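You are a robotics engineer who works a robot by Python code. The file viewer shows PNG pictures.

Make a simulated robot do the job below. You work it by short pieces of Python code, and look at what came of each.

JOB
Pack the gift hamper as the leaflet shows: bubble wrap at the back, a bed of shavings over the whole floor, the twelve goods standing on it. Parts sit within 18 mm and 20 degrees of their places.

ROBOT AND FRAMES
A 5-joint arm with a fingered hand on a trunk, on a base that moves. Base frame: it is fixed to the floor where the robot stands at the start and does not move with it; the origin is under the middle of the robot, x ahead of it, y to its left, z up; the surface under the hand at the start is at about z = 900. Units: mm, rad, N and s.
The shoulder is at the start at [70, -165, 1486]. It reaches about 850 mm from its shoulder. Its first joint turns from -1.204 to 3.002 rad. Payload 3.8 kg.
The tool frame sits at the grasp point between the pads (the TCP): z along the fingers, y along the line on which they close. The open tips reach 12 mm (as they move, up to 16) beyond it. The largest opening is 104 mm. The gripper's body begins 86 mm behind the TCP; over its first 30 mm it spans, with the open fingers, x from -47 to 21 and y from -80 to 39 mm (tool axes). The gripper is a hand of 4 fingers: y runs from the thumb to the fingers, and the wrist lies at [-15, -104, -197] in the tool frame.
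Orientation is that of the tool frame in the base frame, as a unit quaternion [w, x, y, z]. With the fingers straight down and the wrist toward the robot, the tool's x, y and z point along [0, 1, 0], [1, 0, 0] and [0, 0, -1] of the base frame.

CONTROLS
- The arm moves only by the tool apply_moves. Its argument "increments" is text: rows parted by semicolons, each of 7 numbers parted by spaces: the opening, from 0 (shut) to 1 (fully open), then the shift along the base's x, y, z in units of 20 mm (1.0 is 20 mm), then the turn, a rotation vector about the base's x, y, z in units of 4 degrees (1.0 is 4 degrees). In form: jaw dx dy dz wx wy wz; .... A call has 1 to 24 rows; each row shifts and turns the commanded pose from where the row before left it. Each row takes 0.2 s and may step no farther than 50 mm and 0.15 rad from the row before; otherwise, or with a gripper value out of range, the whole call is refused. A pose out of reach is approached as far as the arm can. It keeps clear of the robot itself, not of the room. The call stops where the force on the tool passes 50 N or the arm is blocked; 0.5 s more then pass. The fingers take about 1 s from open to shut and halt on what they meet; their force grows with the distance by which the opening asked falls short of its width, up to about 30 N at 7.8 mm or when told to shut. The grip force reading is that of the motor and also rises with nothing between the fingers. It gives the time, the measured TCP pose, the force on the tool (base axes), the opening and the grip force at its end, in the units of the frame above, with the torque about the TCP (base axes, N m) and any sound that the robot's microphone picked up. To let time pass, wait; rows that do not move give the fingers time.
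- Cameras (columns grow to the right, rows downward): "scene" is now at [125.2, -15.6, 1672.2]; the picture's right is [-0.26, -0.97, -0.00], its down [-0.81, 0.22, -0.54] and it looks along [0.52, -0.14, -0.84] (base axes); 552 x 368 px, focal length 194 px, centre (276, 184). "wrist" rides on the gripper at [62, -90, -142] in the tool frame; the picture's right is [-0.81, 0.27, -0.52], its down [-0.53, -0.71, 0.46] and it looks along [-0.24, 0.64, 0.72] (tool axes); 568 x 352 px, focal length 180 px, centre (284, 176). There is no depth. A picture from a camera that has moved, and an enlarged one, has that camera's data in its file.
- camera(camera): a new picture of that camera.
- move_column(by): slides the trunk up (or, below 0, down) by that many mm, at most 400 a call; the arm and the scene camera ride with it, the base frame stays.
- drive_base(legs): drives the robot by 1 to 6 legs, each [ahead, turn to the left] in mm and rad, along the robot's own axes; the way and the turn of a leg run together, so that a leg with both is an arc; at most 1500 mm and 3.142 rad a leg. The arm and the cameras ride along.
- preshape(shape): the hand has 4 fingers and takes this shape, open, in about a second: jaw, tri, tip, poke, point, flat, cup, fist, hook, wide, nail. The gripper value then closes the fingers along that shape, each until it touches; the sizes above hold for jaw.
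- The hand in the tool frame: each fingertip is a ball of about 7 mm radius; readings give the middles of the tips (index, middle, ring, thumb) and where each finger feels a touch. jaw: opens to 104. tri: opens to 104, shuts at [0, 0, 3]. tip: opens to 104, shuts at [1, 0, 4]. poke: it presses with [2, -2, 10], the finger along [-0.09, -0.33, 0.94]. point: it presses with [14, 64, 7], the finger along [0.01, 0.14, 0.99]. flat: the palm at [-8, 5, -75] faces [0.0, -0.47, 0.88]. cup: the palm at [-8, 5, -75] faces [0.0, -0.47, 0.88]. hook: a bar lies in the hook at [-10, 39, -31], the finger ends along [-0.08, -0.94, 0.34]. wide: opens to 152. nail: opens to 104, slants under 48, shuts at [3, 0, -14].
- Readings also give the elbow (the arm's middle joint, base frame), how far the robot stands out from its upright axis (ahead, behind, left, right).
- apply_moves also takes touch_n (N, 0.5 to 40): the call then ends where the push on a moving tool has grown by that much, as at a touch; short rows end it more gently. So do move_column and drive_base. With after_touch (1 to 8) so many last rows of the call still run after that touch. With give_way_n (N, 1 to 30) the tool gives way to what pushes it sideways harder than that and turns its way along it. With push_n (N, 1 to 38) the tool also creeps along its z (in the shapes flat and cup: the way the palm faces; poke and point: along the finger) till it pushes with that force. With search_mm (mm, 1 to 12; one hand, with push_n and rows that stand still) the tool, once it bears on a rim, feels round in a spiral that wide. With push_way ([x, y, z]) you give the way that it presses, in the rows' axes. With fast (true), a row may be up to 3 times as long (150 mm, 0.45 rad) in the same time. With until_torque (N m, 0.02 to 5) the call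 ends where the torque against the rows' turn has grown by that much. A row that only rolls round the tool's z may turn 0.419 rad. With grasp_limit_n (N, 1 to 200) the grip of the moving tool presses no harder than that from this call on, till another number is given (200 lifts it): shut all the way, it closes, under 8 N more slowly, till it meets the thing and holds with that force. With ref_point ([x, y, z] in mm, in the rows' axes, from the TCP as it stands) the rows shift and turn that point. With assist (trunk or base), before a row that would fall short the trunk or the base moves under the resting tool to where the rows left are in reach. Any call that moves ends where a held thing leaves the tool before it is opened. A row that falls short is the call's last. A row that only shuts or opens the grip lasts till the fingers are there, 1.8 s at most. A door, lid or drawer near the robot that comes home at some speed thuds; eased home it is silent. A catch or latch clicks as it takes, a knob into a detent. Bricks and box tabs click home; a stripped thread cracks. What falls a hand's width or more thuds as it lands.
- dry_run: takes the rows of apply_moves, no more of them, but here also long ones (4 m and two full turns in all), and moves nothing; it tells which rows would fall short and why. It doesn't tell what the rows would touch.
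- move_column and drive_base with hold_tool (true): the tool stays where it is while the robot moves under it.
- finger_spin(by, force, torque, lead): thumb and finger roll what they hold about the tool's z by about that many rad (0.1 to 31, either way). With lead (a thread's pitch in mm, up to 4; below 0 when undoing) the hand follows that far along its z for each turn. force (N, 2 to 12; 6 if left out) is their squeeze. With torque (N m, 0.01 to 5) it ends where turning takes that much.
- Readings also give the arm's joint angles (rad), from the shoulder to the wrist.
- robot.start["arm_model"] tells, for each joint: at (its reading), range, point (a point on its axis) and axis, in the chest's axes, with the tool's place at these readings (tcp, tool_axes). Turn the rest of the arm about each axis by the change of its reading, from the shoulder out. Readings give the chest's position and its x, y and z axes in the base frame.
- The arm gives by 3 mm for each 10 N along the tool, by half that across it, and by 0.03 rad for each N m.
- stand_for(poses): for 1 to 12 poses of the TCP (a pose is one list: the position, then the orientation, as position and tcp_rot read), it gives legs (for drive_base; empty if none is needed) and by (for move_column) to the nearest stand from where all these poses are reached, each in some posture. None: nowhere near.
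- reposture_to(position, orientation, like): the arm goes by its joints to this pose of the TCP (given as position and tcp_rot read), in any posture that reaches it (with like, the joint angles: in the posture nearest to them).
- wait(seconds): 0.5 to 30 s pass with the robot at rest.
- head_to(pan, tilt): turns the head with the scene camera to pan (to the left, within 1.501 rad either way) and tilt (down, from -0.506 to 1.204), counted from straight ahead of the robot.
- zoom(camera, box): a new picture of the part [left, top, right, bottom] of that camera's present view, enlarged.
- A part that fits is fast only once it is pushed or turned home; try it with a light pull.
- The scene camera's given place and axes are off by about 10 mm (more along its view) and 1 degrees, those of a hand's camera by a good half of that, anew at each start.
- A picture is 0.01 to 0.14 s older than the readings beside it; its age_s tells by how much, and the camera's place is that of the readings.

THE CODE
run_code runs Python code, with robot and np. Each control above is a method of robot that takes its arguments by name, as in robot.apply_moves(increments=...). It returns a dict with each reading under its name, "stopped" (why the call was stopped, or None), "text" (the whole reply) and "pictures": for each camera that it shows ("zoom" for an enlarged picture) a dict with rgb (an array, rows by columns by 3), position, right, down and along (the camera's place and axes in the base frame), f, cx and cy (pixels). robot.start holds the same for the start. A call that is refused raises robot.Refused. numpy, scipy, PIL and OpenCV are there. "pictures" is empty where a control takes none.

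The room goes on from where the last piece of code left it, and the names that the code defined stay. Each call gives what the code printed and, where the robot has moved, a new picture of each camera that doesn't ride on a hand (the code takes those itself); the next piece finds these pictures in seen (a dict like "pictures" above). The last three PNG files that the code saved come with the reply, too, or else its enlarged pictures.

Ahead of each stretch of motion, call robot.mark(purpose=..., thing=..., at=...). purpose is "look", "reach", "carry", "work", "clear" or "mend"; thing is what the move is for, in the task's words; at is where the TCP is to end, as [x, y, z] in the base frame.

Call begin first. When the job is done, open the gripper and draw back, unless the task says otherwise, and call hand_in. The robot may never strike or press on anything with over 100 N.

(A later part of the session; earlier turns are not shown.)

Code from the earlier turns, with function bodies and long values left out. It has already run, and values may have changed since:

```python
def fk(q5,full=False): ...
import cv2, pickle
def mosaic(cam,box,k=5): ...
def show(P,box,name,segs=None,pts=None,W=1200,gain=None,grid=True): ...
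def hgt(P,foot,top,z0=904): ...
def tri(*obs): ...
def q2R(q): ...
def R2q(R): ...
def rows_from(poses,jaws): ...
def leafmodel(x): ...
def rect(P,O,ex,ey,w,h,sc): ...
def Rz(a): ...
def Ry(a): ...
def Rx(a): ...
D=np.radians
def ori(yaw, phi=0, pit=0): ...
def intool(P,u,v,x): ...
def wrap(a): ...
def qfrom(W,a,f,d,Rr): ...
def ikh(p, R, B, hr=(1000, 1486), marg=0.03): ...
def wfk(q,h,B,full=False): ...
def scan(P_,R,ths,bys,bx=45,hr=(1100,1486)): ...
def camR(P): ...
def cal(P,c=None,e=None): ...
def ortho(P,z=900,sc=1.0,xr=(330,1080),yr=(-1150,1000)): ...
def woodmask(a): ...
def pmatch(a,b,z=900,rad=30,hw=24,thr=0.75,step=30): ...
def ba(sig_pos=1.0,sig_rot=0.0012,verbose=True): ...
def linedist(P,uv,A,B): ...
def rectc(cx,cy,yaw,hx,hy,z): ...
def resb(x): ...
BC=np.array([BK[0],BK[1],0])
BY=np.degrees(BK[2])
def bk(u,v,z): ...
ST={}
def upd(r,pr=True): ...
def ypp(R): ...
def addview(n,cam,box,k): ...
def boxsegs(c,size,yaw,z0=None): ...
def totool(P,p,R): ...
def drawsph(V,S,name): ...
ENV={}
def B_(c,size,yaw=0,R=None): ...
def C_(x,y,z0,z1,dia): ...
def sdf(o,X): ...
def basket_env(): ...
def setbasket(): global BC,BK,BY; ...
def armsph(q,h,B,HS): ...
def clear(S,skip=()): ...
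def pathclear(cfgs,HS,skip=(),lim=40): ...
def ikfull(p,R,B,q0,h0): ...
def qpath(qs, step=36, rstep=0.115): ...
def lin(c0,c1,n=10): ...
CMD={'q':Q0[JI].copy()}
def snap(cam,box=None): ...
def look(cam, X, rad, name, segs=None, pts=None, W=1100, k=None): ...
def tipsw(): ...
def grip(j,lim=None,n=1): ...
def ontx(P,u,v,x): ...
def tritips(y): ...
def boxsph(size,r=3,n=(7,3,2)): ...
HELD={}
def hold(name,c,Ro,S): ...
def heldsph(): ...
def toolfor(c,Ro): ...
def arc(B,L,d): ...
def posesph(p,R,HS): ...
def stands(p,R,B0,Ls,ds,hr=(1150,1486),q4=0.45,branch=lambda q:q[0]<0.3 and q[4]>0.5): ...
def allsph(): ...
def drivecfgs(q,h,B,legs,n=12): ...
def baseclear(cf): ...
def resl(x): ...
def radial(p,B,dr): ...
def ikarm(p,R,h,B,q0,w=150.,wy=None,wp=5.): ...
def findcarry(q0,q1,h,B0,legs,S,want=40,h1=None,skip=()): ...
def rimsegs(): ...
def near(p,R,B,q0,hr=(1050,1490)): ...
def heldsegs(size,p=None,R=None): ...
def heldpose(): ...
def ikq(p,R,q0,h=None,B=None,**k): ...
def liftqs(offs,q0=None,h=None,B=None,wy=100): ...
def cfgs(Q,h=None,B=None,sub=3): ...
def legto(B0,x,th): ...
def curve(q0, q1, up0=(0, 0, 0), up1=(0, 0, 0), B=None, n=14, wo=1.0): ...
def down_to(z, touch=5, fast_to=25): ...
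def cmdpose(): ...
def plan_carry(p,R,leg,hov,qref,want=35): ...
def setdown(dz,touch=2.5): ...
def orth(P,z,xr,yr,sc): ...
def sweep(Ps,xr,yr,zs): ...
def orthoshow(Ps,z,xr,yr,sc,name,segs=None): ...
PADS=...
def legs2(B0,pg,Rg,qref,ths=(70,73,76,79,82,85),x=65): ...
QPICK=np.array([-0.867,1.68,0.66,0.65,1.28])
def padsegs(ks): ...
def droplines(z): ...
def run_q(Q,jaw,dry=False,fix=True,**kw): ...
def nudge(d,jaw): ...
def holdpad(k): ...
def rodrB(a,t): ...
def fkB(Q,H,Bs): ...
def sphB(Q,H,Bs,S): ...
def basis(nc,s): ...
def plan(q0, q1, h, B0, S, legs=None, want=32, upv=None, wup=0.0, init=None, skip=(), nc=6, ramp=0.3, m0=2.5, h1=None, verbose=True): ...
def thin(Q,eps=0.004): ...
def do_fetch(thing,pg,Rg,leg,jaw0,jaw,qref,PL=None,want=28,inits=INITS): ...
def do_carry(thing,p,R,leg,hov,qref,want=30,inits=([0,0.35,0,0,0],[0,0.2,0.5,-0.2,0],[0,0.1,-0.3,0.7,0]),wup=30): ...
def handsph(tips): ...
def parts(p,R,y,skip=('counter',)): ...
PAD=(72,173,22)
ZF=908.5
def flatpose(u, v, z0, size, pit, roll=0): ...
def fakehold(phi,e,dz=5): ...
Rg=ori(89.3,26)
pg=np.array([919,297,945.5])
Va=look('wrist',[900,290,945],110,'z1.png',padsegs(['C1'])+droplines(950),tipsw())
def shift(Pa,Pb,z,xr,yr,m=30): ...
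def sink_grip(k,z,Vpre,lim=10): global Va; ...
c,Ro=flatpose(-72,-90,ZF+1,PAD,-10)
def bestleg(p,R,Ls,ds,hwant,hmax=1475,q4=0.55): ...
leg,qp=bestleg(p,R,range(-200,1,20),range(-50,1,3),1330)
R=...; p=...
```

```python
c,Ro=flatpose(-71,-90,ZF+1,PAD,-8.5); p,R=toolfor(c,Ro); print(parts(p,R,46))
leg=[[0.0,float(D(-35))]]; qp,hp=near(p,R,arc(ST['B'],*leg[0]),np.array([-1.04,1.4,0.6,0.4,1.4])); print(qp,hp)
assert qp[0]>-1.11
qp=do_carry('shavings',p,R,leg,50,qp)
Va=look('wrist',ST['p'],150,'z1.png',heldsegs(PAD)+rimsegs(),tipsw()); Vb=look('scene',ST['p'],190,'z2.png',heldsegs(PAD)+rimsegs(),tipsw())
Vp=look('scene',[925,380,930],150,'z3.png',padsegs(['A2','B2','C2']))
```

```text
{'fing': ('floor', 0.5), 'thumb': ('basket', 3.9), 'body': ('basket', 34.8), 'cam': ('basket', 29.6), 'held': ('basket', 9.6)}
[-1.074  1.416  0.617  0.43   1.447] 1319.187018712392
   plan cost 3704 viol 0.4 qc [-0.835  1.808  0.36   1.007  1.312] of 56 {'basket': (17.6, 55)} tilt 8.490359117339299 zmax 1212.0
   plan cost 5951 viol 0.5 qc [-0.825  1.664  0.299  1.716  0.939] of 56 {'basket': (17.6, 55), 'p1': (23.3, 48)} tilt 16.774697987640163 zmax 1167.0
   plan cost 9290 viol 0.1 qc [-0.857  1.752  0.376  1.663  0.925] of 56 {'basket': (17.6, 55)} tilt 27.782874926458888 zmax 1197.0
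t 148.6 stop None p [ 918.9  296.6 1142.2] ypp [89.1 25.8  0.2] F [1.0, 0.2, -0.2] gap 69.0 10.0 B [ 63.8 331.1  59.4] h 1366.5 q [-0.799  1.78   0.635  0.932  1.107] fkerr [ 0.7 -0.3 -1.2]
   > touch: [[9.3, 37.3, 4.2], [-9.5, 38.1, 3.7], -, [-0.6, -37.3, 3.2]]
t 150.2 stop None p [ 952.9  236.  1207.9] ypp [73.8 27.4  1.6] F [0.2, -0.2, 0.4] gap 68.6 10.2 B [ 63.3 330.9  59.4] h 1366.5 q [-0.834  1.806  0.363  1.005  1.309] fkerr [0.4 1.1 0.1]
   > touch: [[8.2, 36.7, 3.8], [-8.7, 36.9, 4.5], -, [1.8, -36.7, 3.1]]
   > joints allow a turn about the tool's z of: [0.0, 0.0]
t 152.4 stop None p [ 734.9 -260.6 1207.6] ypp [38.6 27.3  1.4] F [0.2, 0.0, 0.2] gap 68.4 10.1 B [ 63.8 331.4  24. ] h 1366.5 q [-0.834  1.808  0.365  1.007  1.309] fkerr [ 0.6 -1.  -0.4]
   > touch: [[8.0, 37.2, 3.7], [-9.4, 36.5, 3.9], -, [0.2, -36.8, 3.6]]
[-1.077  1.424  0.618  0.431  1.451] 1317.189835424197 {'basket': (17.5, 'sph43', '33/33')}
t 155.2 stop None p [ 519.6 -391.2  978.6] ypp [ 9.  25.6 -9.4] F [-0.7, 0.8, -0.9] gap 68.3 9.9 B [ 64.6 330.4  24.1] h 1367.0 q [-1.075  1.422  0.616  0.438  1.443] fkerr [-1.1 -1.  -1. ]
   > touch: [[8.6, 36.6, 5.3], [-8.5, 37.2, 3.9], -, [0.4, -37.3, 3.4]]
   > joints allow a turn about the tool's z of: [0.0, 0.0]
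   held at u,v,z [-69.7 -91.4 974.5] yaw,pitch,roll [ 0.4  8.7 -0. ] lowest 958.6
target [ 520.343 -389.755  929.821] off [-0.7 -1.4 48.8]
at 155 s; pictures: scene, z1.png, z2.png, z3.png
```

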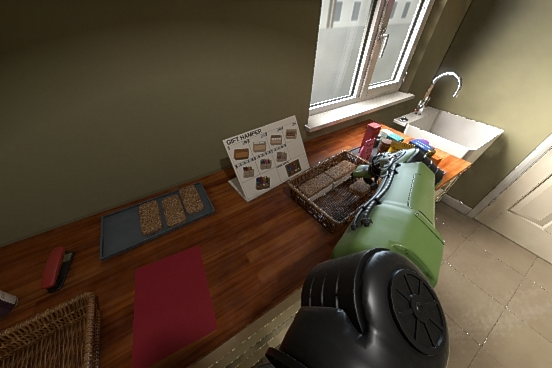

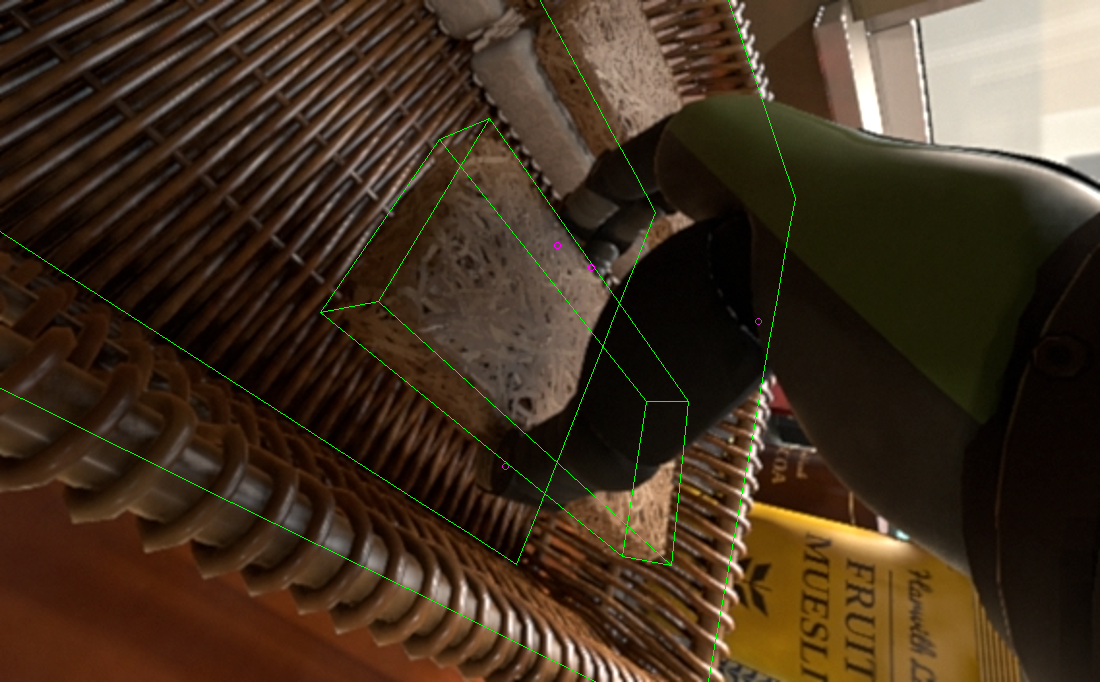

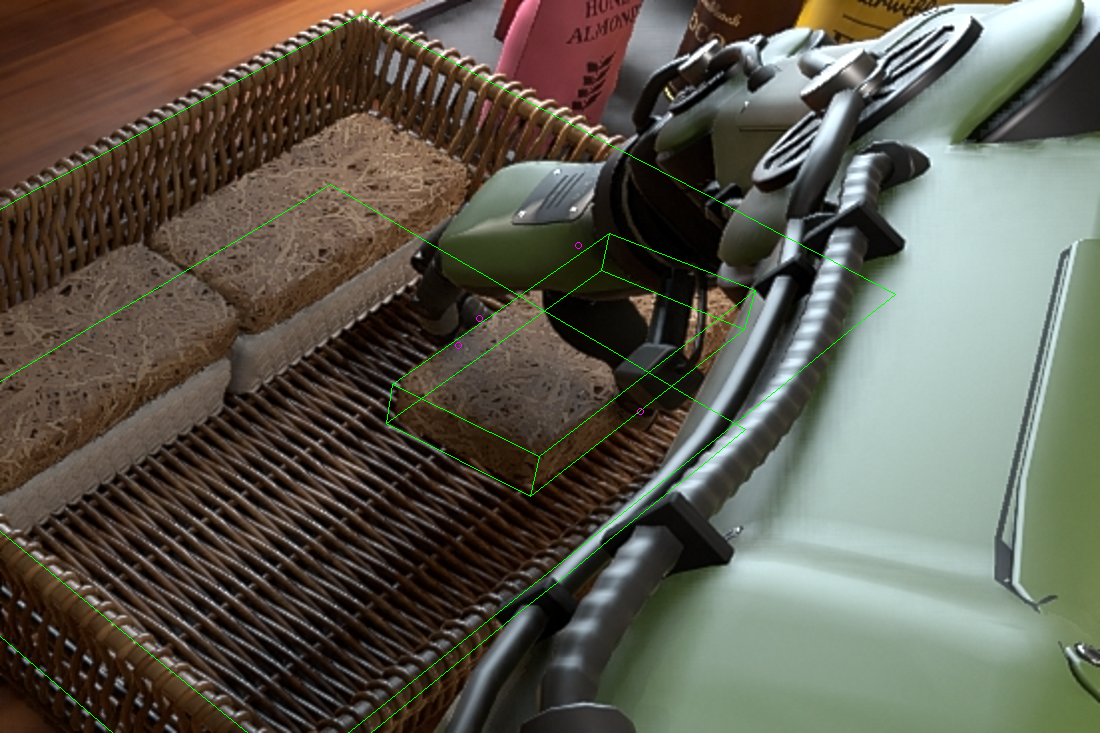

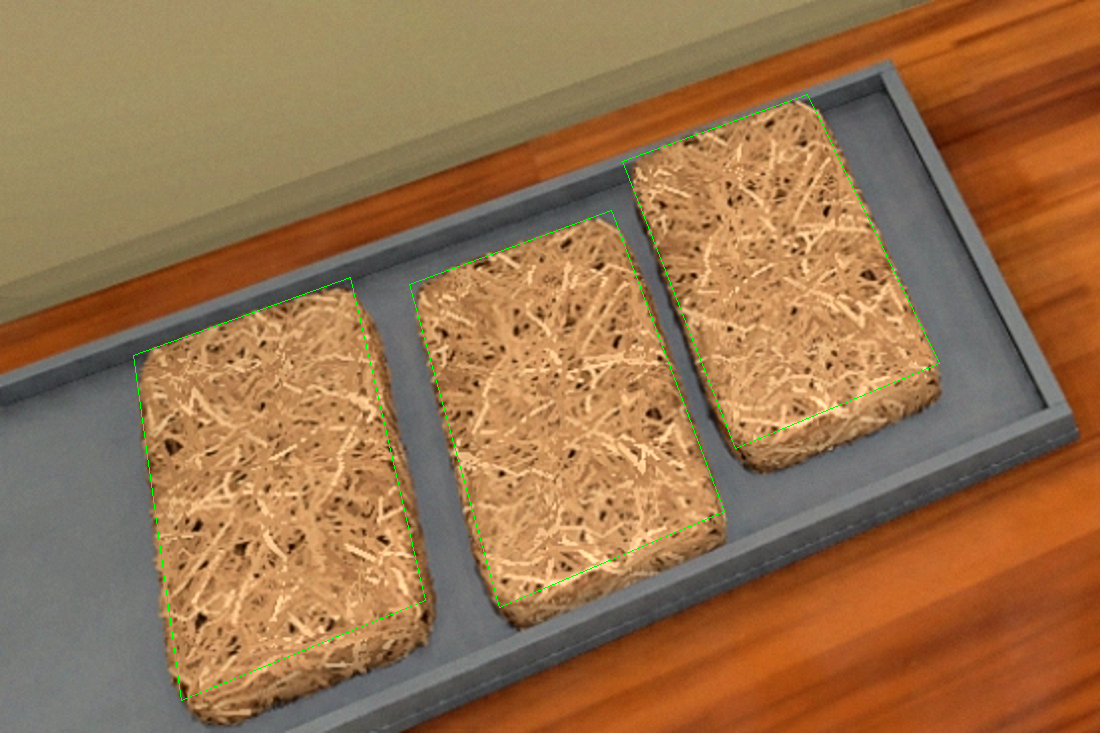

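```python
r=setdown(-51)
if ST['p'][2]<p[2]+7:
    robot.mark(purpose='clear',thing='shavings',at=(ST['p']+[0,0,9]).round().tolist())
    r=grip(0.74); HELD.clear()
def tipsb(): return np.round([Rz(-D(BY))@(t-BC)-[0,0,ZF] for t in tipsw()],1)[[0,1,3]]
print(tipsb())
sg=boxsegs(bk(-71,-91,ZF+11),PAD,BY)
Va=look('wrist',ST['p'],150,'z1.png',sg+rimsegs(),tipsw()); Vb=look('scene',ST['p'],170,'z2.png',sg+rimsegs(),tipsw())
```

```text
t 158.8 stop the force on the tool changed by as much as was asked; the commanded pose is now the measured one p [ 520.7 -390.5  932.3] ypp [ 9.  25.3 -9.2] F [-0.3, 0.3, 0.9] gap 68.8 9.9 B [ 62.6 330.5  24.1] h 1317.1 q [-1.075  1.424  0.613  0.443  1.445] fkerr [ 1.1 -0.5  1.5]
   > touch: [[9.2, 36.9, 4.6], [-9.7, 36.5, 3.8], -, [0.5, -37.9, 2.7]]
   > stopped: the force on the tool changed by as much as was asked; the commanded pose is now the measured one
   held at u,v,z [-68.5 -90.8 928.1] yaw,pitch,roll [0.5 8.5 0.3] lowest 911.8
t 159.9 stop None p [ 520.3 -390.4  932.4] ypp [ 9.  25.3 -9.3] F [-1.4, 0.3, 2.4] gap 75.7 0.0 B [ 62.3 330.8  24.1] h 1317.1 q [-1.075  1.424  0.613  0.442  1.445] fkerr [ 1.  -0.5  1.6]
   > mean force: [-0.68, 0.12, 1.7]
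   > touch: [[11.8, 48.2, 11.3], -, -, -]
   > joints allow a turn about the tool's z of: [0.0, 0.0]
   tips [[8.0, 43.6, 4.1], [-9.0, 44.7, 4.0], [-24.8, -4.4, -66.1], [-0.5, -47.0, 3.4]]
[[ -26.2  -65.8   10.5]
 [ -23.9  -81.1   17.7]
 [-115.1  -74.    27.9]]
at 160 s; pictures: scene, z1.png, z2.png
```

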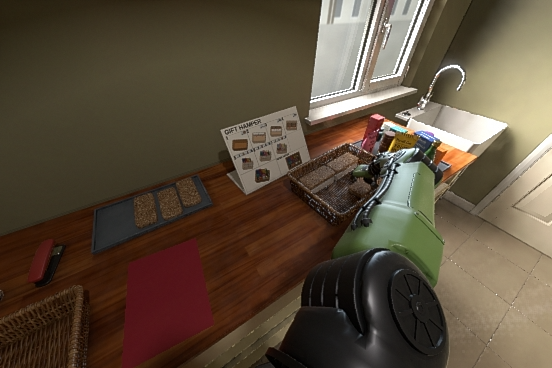

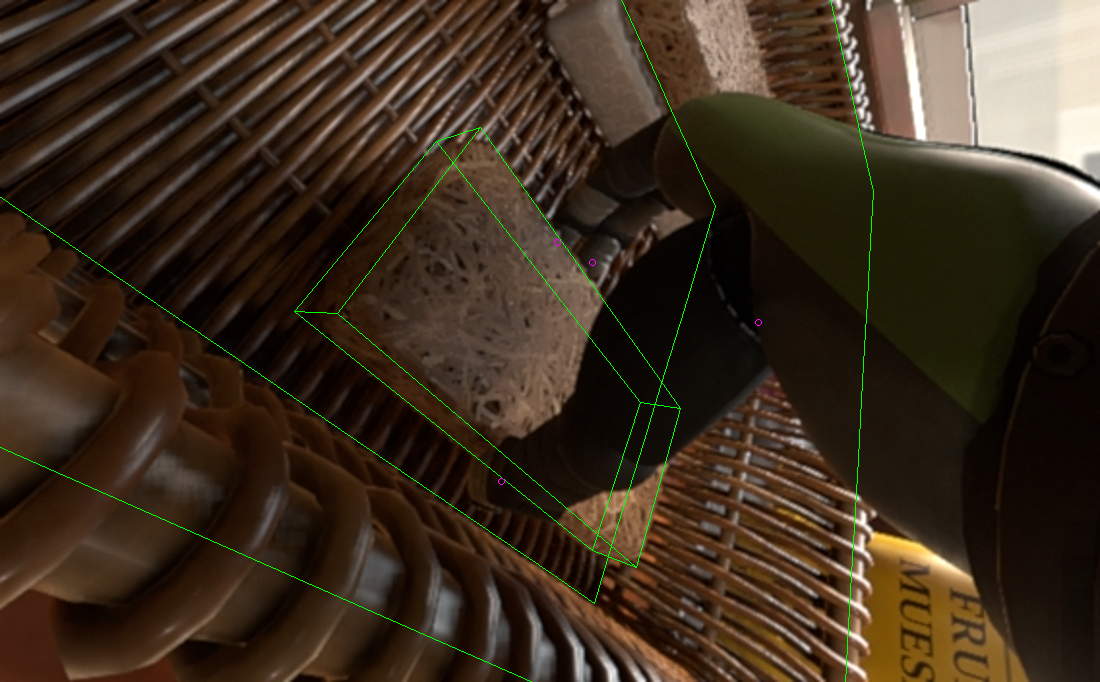

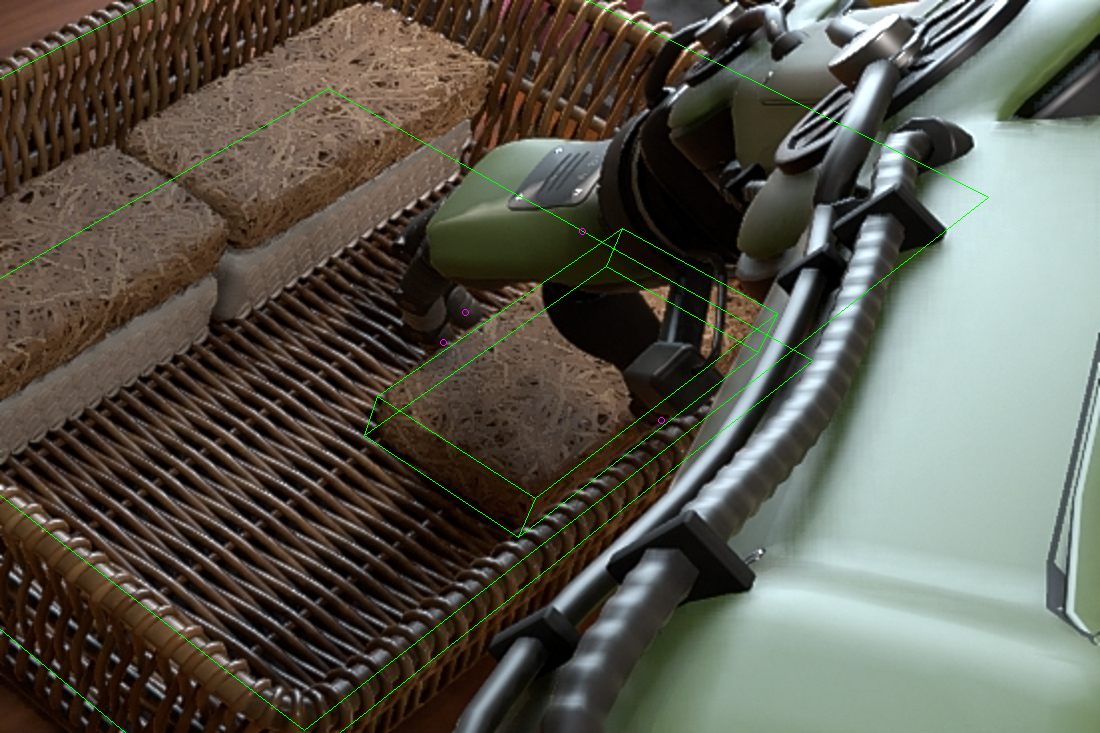

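```python
ZF=910.
robot.mark(purpose='work',thing='shavings',at=(ST['p']+[0,0,7]).round().tolist())
r=upd(robot.move_column(by=7.5)); print(tipsb())
r=upd(robot.apply_moves(increments='0.64 0 0 0 0 0 0;0.53 0 0 0 0 0 0;0.42 0 0 0 0 0 0')); print(tipsb())
sg=boxsegs(bk(-83.5,-91,ZF+11),PAD,BY)
Va=look('wrist',ST['p'],150,'z1.png',sg+rimsegs(),tipsw()); Vb=look('scene',ST['p'],170,'z2.png',sg+rimsegs(),tipsw())
```

```text
t 160.8 stop None p [ 521.7 -388.6  938.8] ypp [ 9.  25.3 -9.3] F [1.3, -0.1, -0.4] gap 76.7 0.1 B [ 63.3 330.2  24.1] h 1327.7 q [-1.077  1.424  0.62   0.435  1.445] fkerr [ 1.5  0.9 -1.1]
[[ -22.   -64.    14.7]
 [ -22.3  -79.4   22.6]
 [-113.6  -72.3   32.8]]
t 163.1 stop None p [ 520.7 -389.1  939.9] ypp [ 9.1 25.5 -9.5] F [2.0, -0.4, 1.2] gap 35.3 2.7 B [ 63.3 330.6  24.1] h 1327.7 q [-1.079  1.426  0.62   0.435  1.447] fkerr [-0.  -0.  -0.5]
   > mean force: [0.14, 0.0, 0.27]
   > touch: [[9.7, 18.1, 4.5], -, -, [4.2, -21.0, 11.1]]
   > joints allow a turn about the tool's z of: [0.0, 0.0]
[[-44.4 -64.8  20. ]
 [-44.8 -80.   27.9]
 [-87.2 -71.8  31.8]]
at 163 s; pictures: scene, z1.png, z2.png
```

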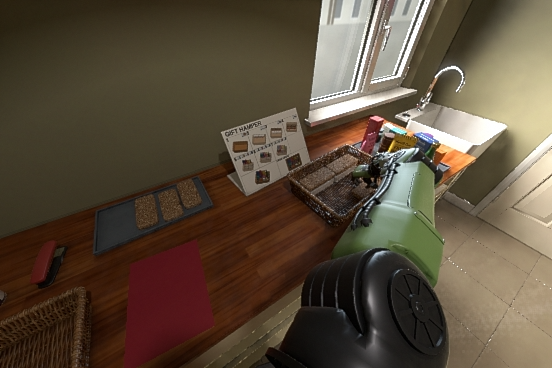

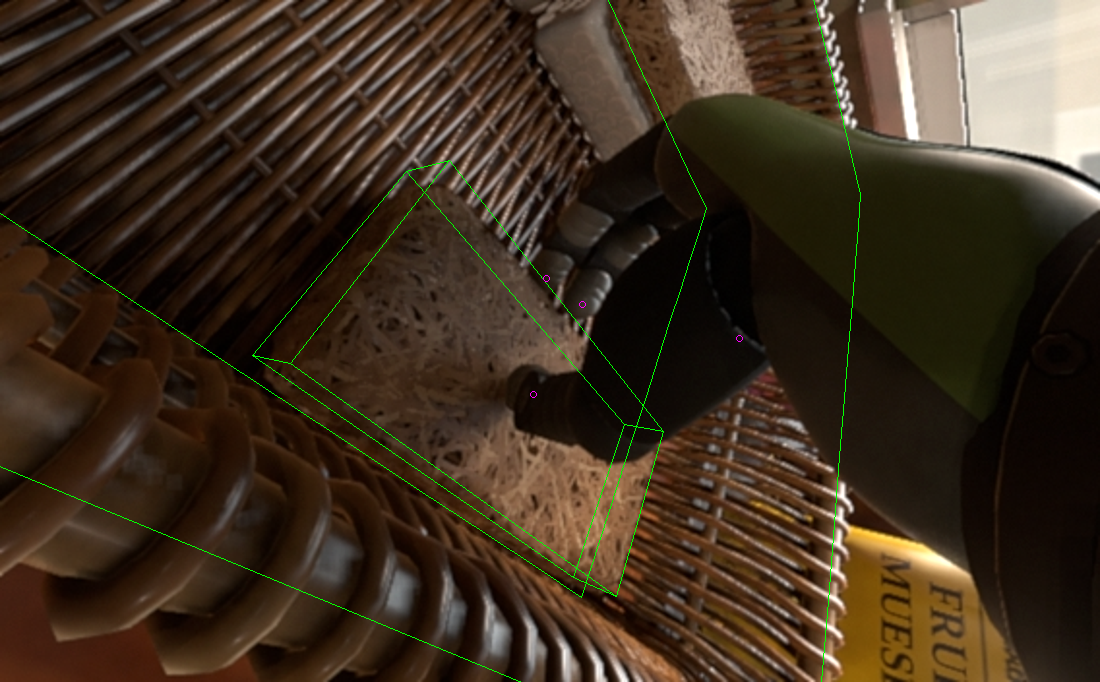

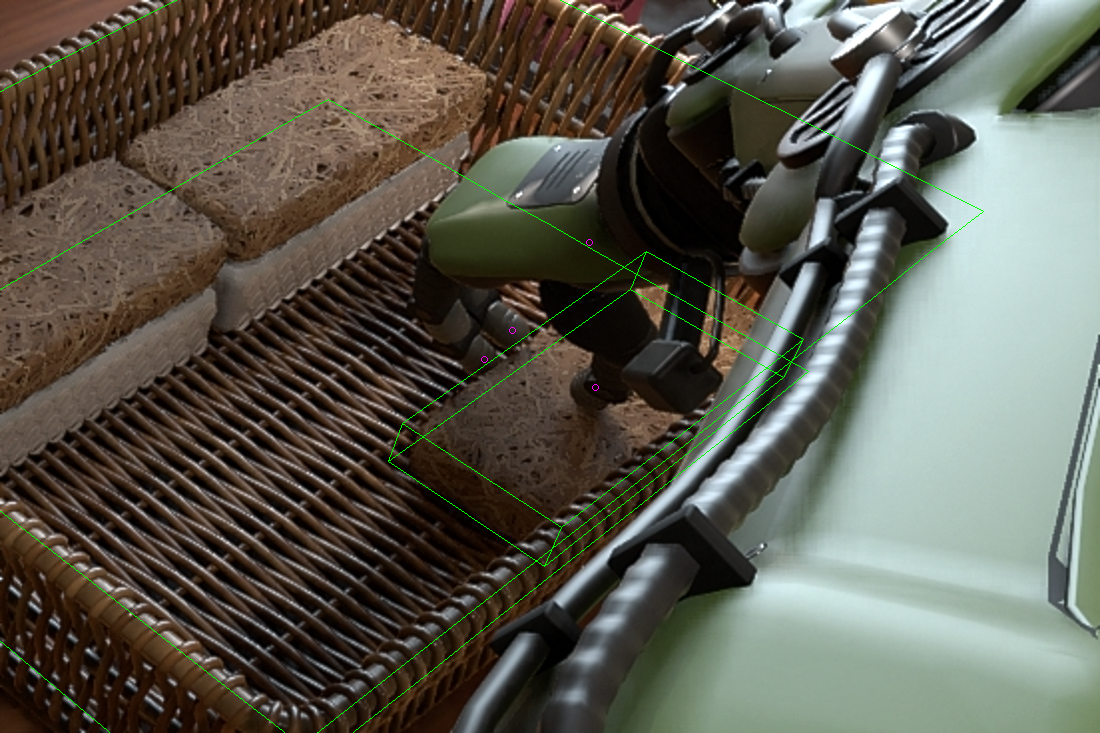

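```python
ENV['floor']=[B_(bk(0,0,ZF-4),(243,370,8),BY)]
ENV['f1']=[B_(bk(-87,-91,ZF+11),PAD,BY)]
PADS['A2']=([930,472,917.5],-1.7)
SEGS=boxsegs(bk(83,85,960),PAD,BY)+boxsegs(bk(82,-95,960),PAD,BY)+boxsegs(bk(-87,-91,ZF+11),PAD,BY)
Rg=ori(88.3,25); pg=np.array([915,475.5,923])
leg=[[0.0,float(D(72)-ST['B'][2])]]; print(near(pg,Rg,arc(ST['B'],*leg[0]),QPICK))
robot.mark(purpose='clear',thing='shavings',at=(ST['p']+[0,0,130]).round().tolist())
r=upd(robot.apply_moves(increments='0.5 0 0 0 0 0 0')); print(r['fingertips'],tipsb())
Vk=do_fetch('shavings',pg,Rg,leg,0.5,0.78,QPICK)
Va=look('wrist',[890,450,925],110,'z1.png',padsegs(['A2','B2'])+droplines(928),tipsw()); print(tipsw())
```

```text
(array([-0.852,  1.759,  0.742,  0.67 ,  1.267]), np.float64(1188.1997926757247))
t 164.4 stop None p [ 520.6 -389.7  938.6] ypp [ 9.  25.5 -9.3] F [-0.5, -0.1, 0.5] gap 51.0 0.1 B [ 63.2 330.3  24.1] h 1327.7 q [-1.075  1.422  0.621  0.433  1.443] fkerr [ 1.1 -0.2 -0.6]
   > mean force: [0.32, -0.01, 0.38]
   > joints allow a turn about the tool's z of: [0.0, 0.0]
[[6.6, 33.2, 3.6], [-8.7, 33.6, 4.0], [-25.0, -6.9, -55.3], [0.6, -33.8, 2.5]] [[ -36.   -66.3   17.7]
 [ -34.5  -80.3   23.9]
 [-101.7  -71.8   31. ]]
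   plan cost 4312 viol 0.4 qc [-0.782  1.656  0.335  1.288  1.186] of 60 {'basket': (16.8, 0), 'floor': (13.5, 0), 'counter': (23.5, 0), 'f1': (3.8, 0)} tilt 13.945647571424285 zmax 1115.0
   plan cost 5369 viol 0.6 qc [-0.741  1.719  0.754  1.02   1.065] of 60 {'basket': (16.8, 0), 'floor': (13.5, 0), 'counter': (23.5, 0), 'f1': (3.8, 0)} tilt 13.945647571424285 zmax 1075.0
   plan cost 7656 viol 0.6 qc [-0.879  1.982  0.49   0.679  1.742] of 60 {'basket': (16.8, 0), 'floor': (13.5, 0), 'counter': (23.5, 0), 'f1': (3.8, 0)} tilt 13.945647571424285 zmax 1212.0
t 166.8 stop None p [ 657.7 -254.3 1114. ] ypp [45.5 17.   5.6] F [0.5, 0.4, -0.5] gap 51.0 0.1 B [ 63.2 330.2  24.1] h 1327.7 q [-0.777  1.653  0.337  1.283  1.182] fkerr [ 1.4  0.1 -1. ]
   > joints allow a turn about the tool's z of: [0.0, 0.0]
t 169.8 stop None p [ 895.1  384.5 1114.8] ypp [94.  16.8  5.3] F [0.7, 0.4, 0.5] gap 51.0 0.0 B [ 63.2 331.6  72.3] h 1328.1 q [-0.782  1.656  0.337  1.283  1.183] fkerr [ 0.8  0.2 -0.8]
[-0.852  1.75   0.737  0.672  1.262] 1190.5766879564674 {} {'A2': (-0.4, 'sph31', '10/10'), 'B2': (3.1, 'sph32', '10/10'), 'counter': (9.1, 'sph0', '10/10')}
t 171.3 stop None p [ 915.7  477.1 1057.2] ypp [88.4 25.1  0. ] F [-0.6, 0.4, 0.4] gap 81.7 0.1 B [ 63.3 331.3  72.3] h 1328.1 q [-0.852  1.749  0.745  0.661  1.258] fkerr [ 0.7  1.3 -2. ]
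   > joints allow a turn about the tool's z of: [0.0, 0.0]
off [  0.7   1.6 134.2] [[7.7, 48.1, 3.6], [-8.4, 46.4, 4.0], [-25.0, -6.9, -55.3], [-0.1, -48.0, 3.1]]
[array([ 911.63 ,  525.338, 1050.687]), array([ 926.328,  523.215, 1057.146]), array([ 914.715,  470.212, 1117.882]), array([ 915.729,  429.08 , 1054.424])]
at 171 s; pictures: scene, z3.png, z1.png
```

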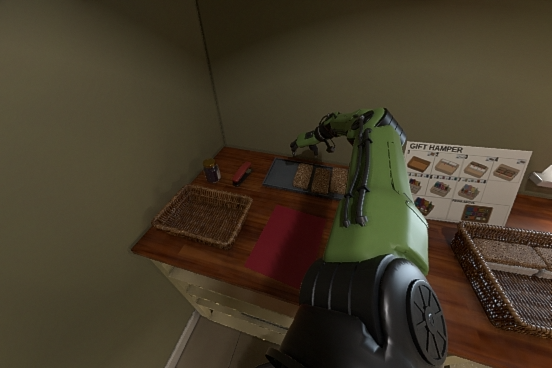

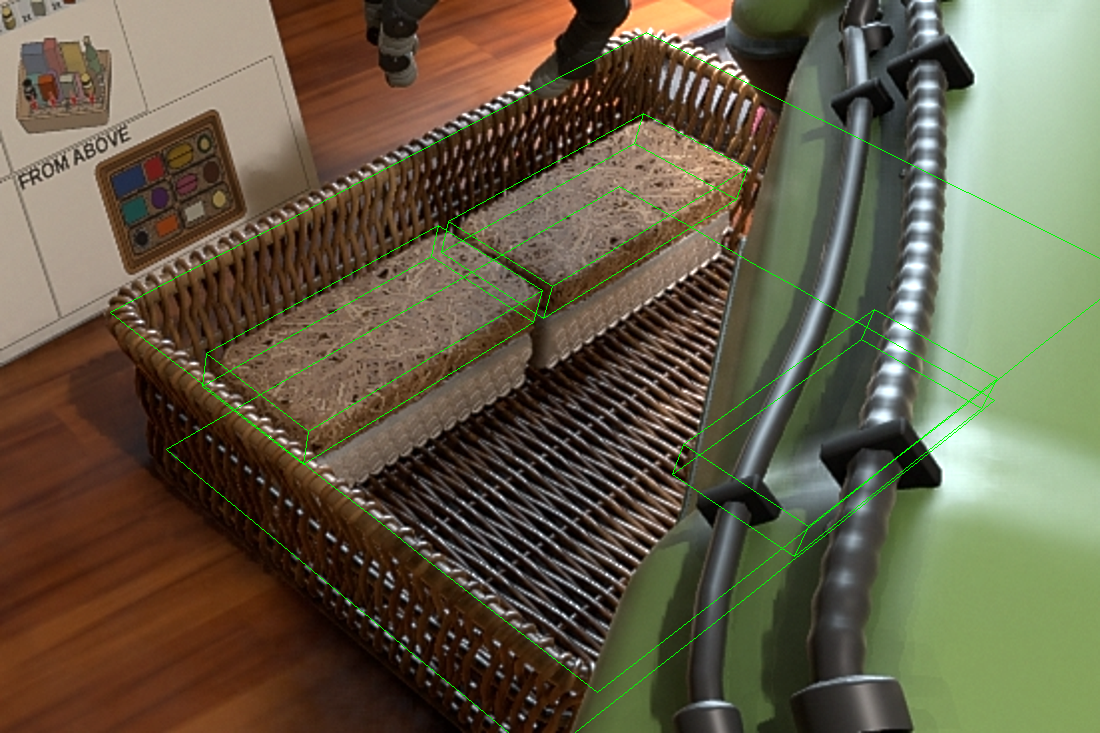

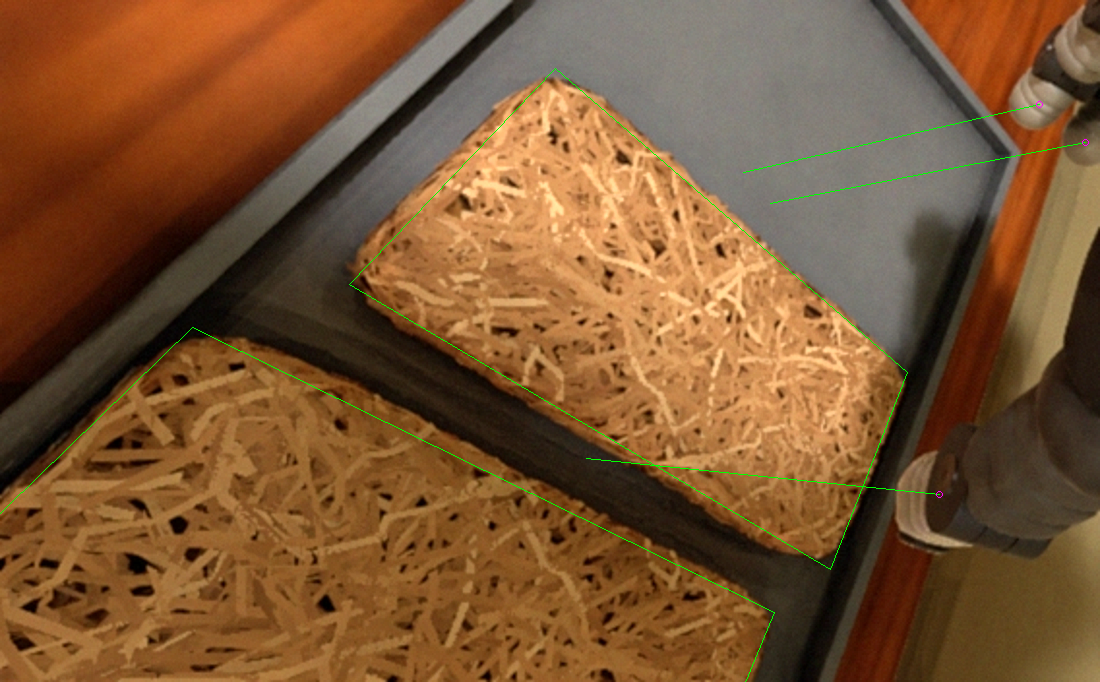

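```python
sink_grip('A2',923,Va)
c,Ro=flatpose(-72,88,ZF+2,PAD,-9); p,R=toolfor(c,Ro); print(parts(p,R,46))
leg,qp=bestleg(p,R,(0,-30,-60),range(-64,-30,3),1380)
```

```text
t 173.1 stop None p [915.8 475.7 954.7] ypp [88.4 25.2  0. ] F [-1.1, -0.5, -0.5] gap 81.7 0.0 B [ 62.2 330.6  72.3] h 1224.3 q [-0.852  1.751  0.742  0.667  1.26 ] fkerr [ 2.1  0.  -1.9]
t 175.6 stop None p [916.1 475.7 921. ] ypp [88.4 25.2  0. ] F [-0.1, -0.1, 0.3] gap 81.7 0.1 B [ 64.6 329.9  72.3] h 1192.2 q [-0.85   1.745  0.75   0.658  1.255] fkerr [ 0.9  1.6 -0.4]
shift [4.  0.5] 0.87
t 177.3 stop None p [916.2 475.8 920.8] ypp [88.4 25.2  0. ] F [-0.2, 0.1, -0.7] gap 69.9 10.0 B [ 64.8 329.9  72.3] h 1192.1 q [-0.85   1.745  0.75   0.658  1.255] fkerr [ 0.8  1.7 -0.5]
   > mean force: [0.07, 0.04, 0.12]
   > touch: [[9.7, 35.1, 3.6], [-8.9, 35.0, 3.8], -, [0.3, -38.6, 3.6]]
   > joints allow a turn about the tool's z of: [0.0, 0.0]
   tips [[7.0, 39.5, 4.7], [-9.0, 39.4, 3.6], [-25.0, -6.6, -61.7], [-0.4, -43.7, 2.3]]
[-11.178  -2.126   8.902]
{'fing': ('floor', 0.1), 'thumb': ('basket', 5.3), 'body': ('basket', 38.3), 'cam': ('basket', 33.9), 'held': ('f1', 6.0)}
4.41 0 -46 [ 65. 330.] [-1.01  1.26  1.29 -0.27  1.31] 1451 0.017
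4.41 0 -43 [ 65. 330.] [-0.96  1.16  1.21 -0.23  1.25] 1469 0.016
4.42 0 -49 [ 65. 330.] [-1.05  1.36  1.36 -0.3   1.38] 1435 0.017
4.68 -30 -43 [ 46. 307.] [-1.03  1.26  1.32 -0.31  1.36] 1453 0.017
4.69 -30 -40 [ 47. 307.] [-0.98  1.16  1.23 -0.27  1.29] 1472 0.017
at 177 s; pictures: scene, z1.png
```

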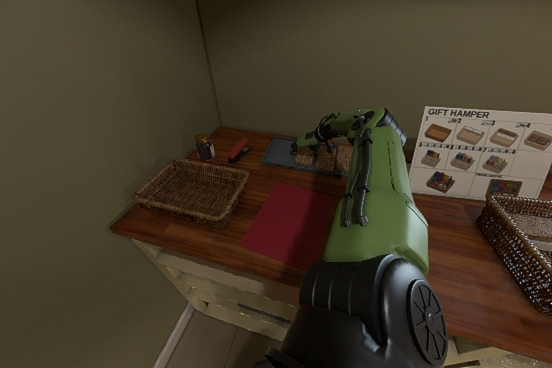

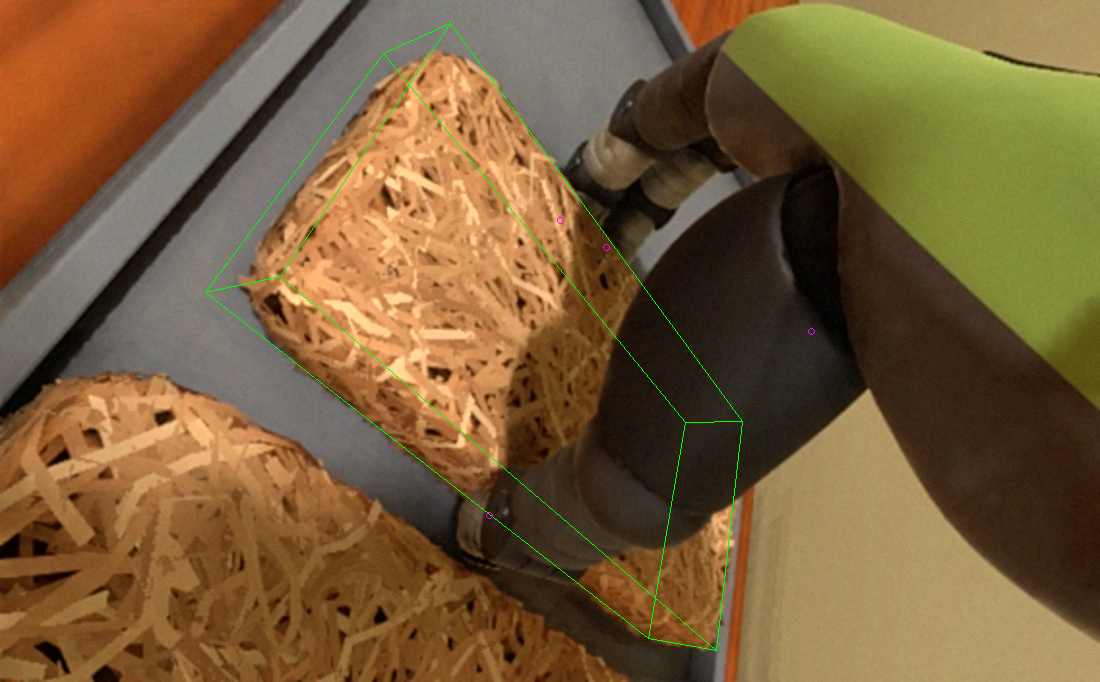

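```python
HELD['c']=HELD['c']+ST['R'].T@[2,0,-1.5]
c,Ro=flatpose(-72,88,ZF+2,PAD,-9); p,R=toolfor(c,Ro)
leg=[[0.0,float(D(-49))]]
qp=do_carry('shavings',p,R,leg,45,np.array([-1.05,1.36,1.36,-0.3,1.38]))
sgf=boxsegs(bk(-87,-91,ZF+11),PAD,BY)
Va=look('wrist',ST['p'],150,'z1.png',heldsegs(PAD)+rimsegs()+sgf,tipsw()); Vb=look('scene',ST['p'],190,'z2.png',heldsegs(PAD)+rimsegs()+sgf,tipsw())
```

```text
plan cost 3872 viol 0.5 qc [-0.825  1.761  0.874  0.429  1.282] of 60 {'basket': (17.9, 59), 'p2': (24.8, 54), 'p1': (25.7, 54)} tilt 8.990706574779963 zmax 1215.0
   plan cost 5404 viol 1.6 qc [-0.978  1.563  0.912  0.926  1.049] of 60 {'basket': (17.9, 59), 'p2': (25.0, 51), 'p1': (23.3, 51)} tilt 20.3242589893105 zmax 1215.0
   plan cost 13576 viol 0.7 qc [-0.906  1.804  1.516 -0.029  1.39 ] of 60 {'basket': (17.9, 59), 'p1': (25.5, 55)} tilt 21.09370065664752 zmax 1215.0
t 181.1 stop None p [ 914.7  475.2 1210.3] ypp [88.4 25.2  0. ] F [0.3, -0.2, -0.2] gap 68.4 10.4 B [ 64.  330.8  72.3] h 1482.1 q [-0.85   1.745  0.747  0.663  1.257] fkerr [ 0.2  0.6 -1.4]
   > touch: [[8.4, 35.6, 3.8], [-8.0, 35.1, 4.4], -, [-0.4, -38.1, 3.0]]
t 182.2 stop None p [ 921.2  501.4 1207. ] ypp [82.7 29.8  2.3] F [0.0, 0.5, -0.6] gap 68.5 10.4 B [ 64.3 331.2  72.3] h 1483.5 q [-0.82   1.754  0.883  0.417  1.274] fkerr [ 0.3 -1.6 -1.4]
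   > touch: [[9.0, 36.0, 4.6], [-7.2, 34.5, 4.3], -, [0.5, -39.4, 2.6]]
   > joints allow a turn about the tool's z of: [0.0, 0.0]
t 184.9 stop None p [ 758.6 -198.2 1206.4] ypp [34.3 29.7  2.4] F [-0.2, 0.4, -0.3] gap 68.4 10.2 B [ 65.3 330.7  23.6] h 1480.0 q [-0.82   1.756  0.878  0.426  1.274] fkerr [-1.8  0.6  0.1]
   > touch: [[8.9, 36.2, 4.2], [-7.9, 36.7, 4.5], -, [0.2, -37.5, 3.7]]
[-1.045  1.349  1.359 -0.301  1.367] 1439.0520451651275 {'p2': (20.4, 'sph71', '25/33'), 'p1': (21.9, 'sph71', '25/33'), 'basket': (17.0, 'sph43', '33/33')}
t 187.6 stop None p [ 508.  -214.9  974. ] ypp [ 8.8 24.9 -9.6] F [-0.6, 0.4, -0.2] gap 68.4 9.9 B [ 65.  330.3  23.6] h 1480.0 q [-1.031  1.339  1.354 -0.3    1.351] fkerr [-1.5  1.   0.2]
   > touch: [[9.6, 35.3, 4.1], [-8.3, 35.4, 3.6], -, [0.0, -38.4, 2.4]]
   > joints allow a turn about the tool's z of: [0.698, 0.0]
   held at u,v,z [-69.3  88.4 969.6] yaw,pitch,roll [ 0.2  8.7 -0. ] lowest 953.6
target [ 507.615 -215.315  932.914] off [ 0.4  0.4 41.1]
at 188 s; pictures: scene, z1.png, z2.png
```

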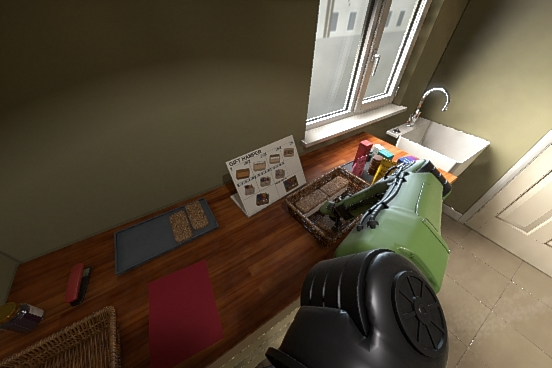

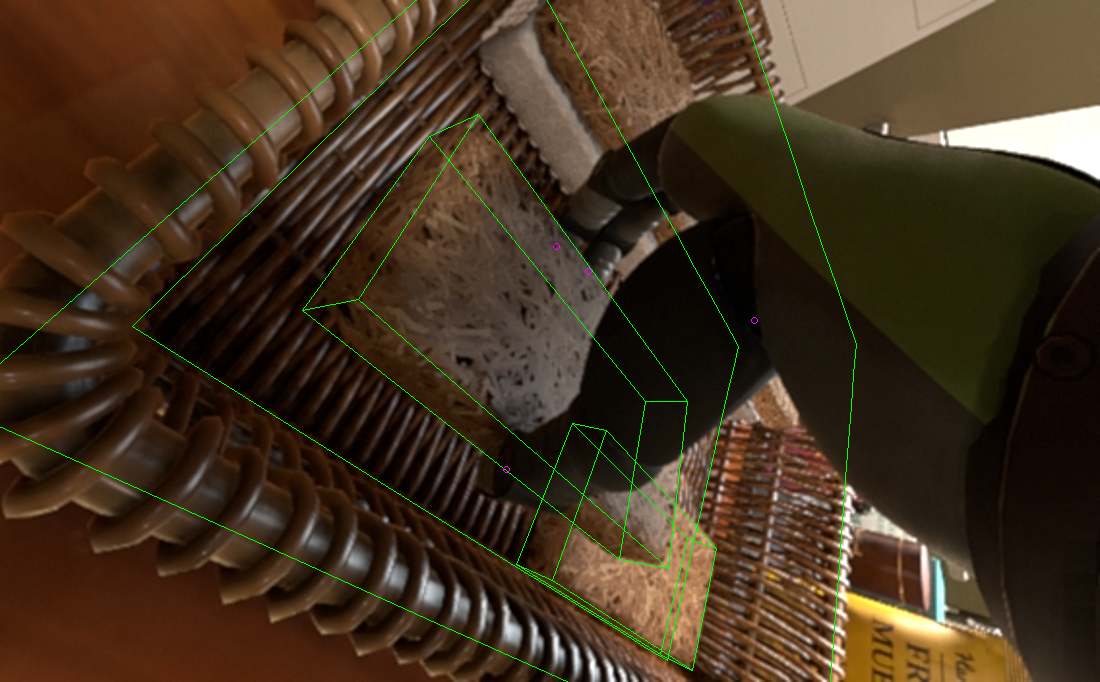

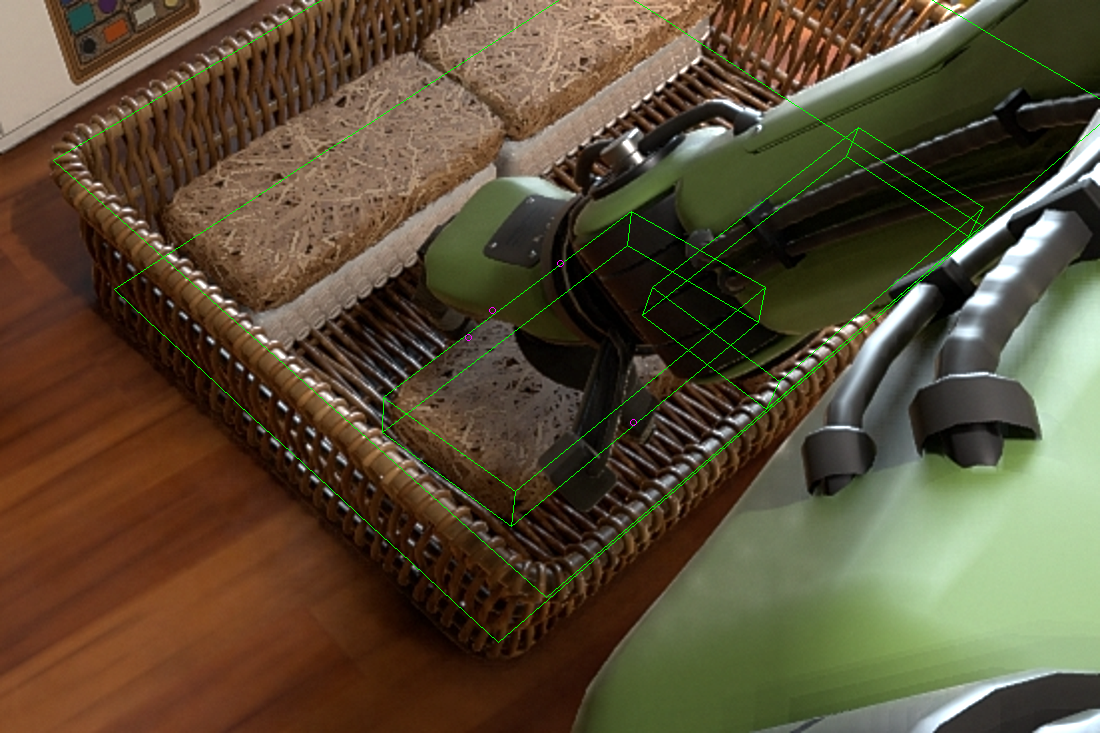

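```python
r=setdown(939-ST['p'][2])
assert not r['stopped']
robot.mark(purpose='work',thing='shavings',at=ST['p'].round().tolist())
r=grip(0.75); HELD.clear(); print(tipsb())
sg=boxsegs(bk(-71,88,ZF+11),PAD,BY)
Va=look('wrist',ST['p'],150,'z1.png',sg+rimsegs(),tipsw()); Vb=look('scene',ST['p'],170,'z2.png',sg+rimsegs(),tipsw())
```

```text
t 190.3 stop None p [ 510.8 -216.4  939.5] ypp [ 8.6 24.9 -9.5] F [-0.3, 0.9, -0.4] gap 68.7 9.7 B [ 65.8 330.3  23.6] h 1445.5 q [-1.031  1.34   1.353 -0.298  1.354] fkerr [-0.1 -0.5 -0. ]
   > touch: [[8.8, 36.4, 4.3], [-7.4, 35.8, 3.6], -, [0.6, -37.0, 2.7]]
   held at u,v,z [-66.7  86.7 935.1] yaw,pitch,roll [0.  8.6 0. ] lowest 919.2
t 191.7 stop None p [ 510.4 -216.3  939.5] ypp [ 8.8 25.1 -9.6] F [-0.3, 0.4, 0.4] gap 77.8 0.1 B [ 65.6 330.4  23.6] h 1445.6 q [-1.031  1.34   1.353 -0.298  1.353] fkerr [-0.3 -0.5 -0.1]
   > mean force: [0.01, -0.21, -0.28]
   > joints allow a turn about the tool's z of: [0.698, 0.0]
   tips [[8.8, 46.1, 3.7], [-8.0, 46.3, 4.1], [-25.0, -7.2, -58.5], [0.3, -47.2, 3.1]]
[[ -19.9  109.2   15.5]
 [ -18.6   93.8   22.2]
 [-111.4  101.5   33.8]]
at 192 s; pictures: scene, z1.png, z2.png
```

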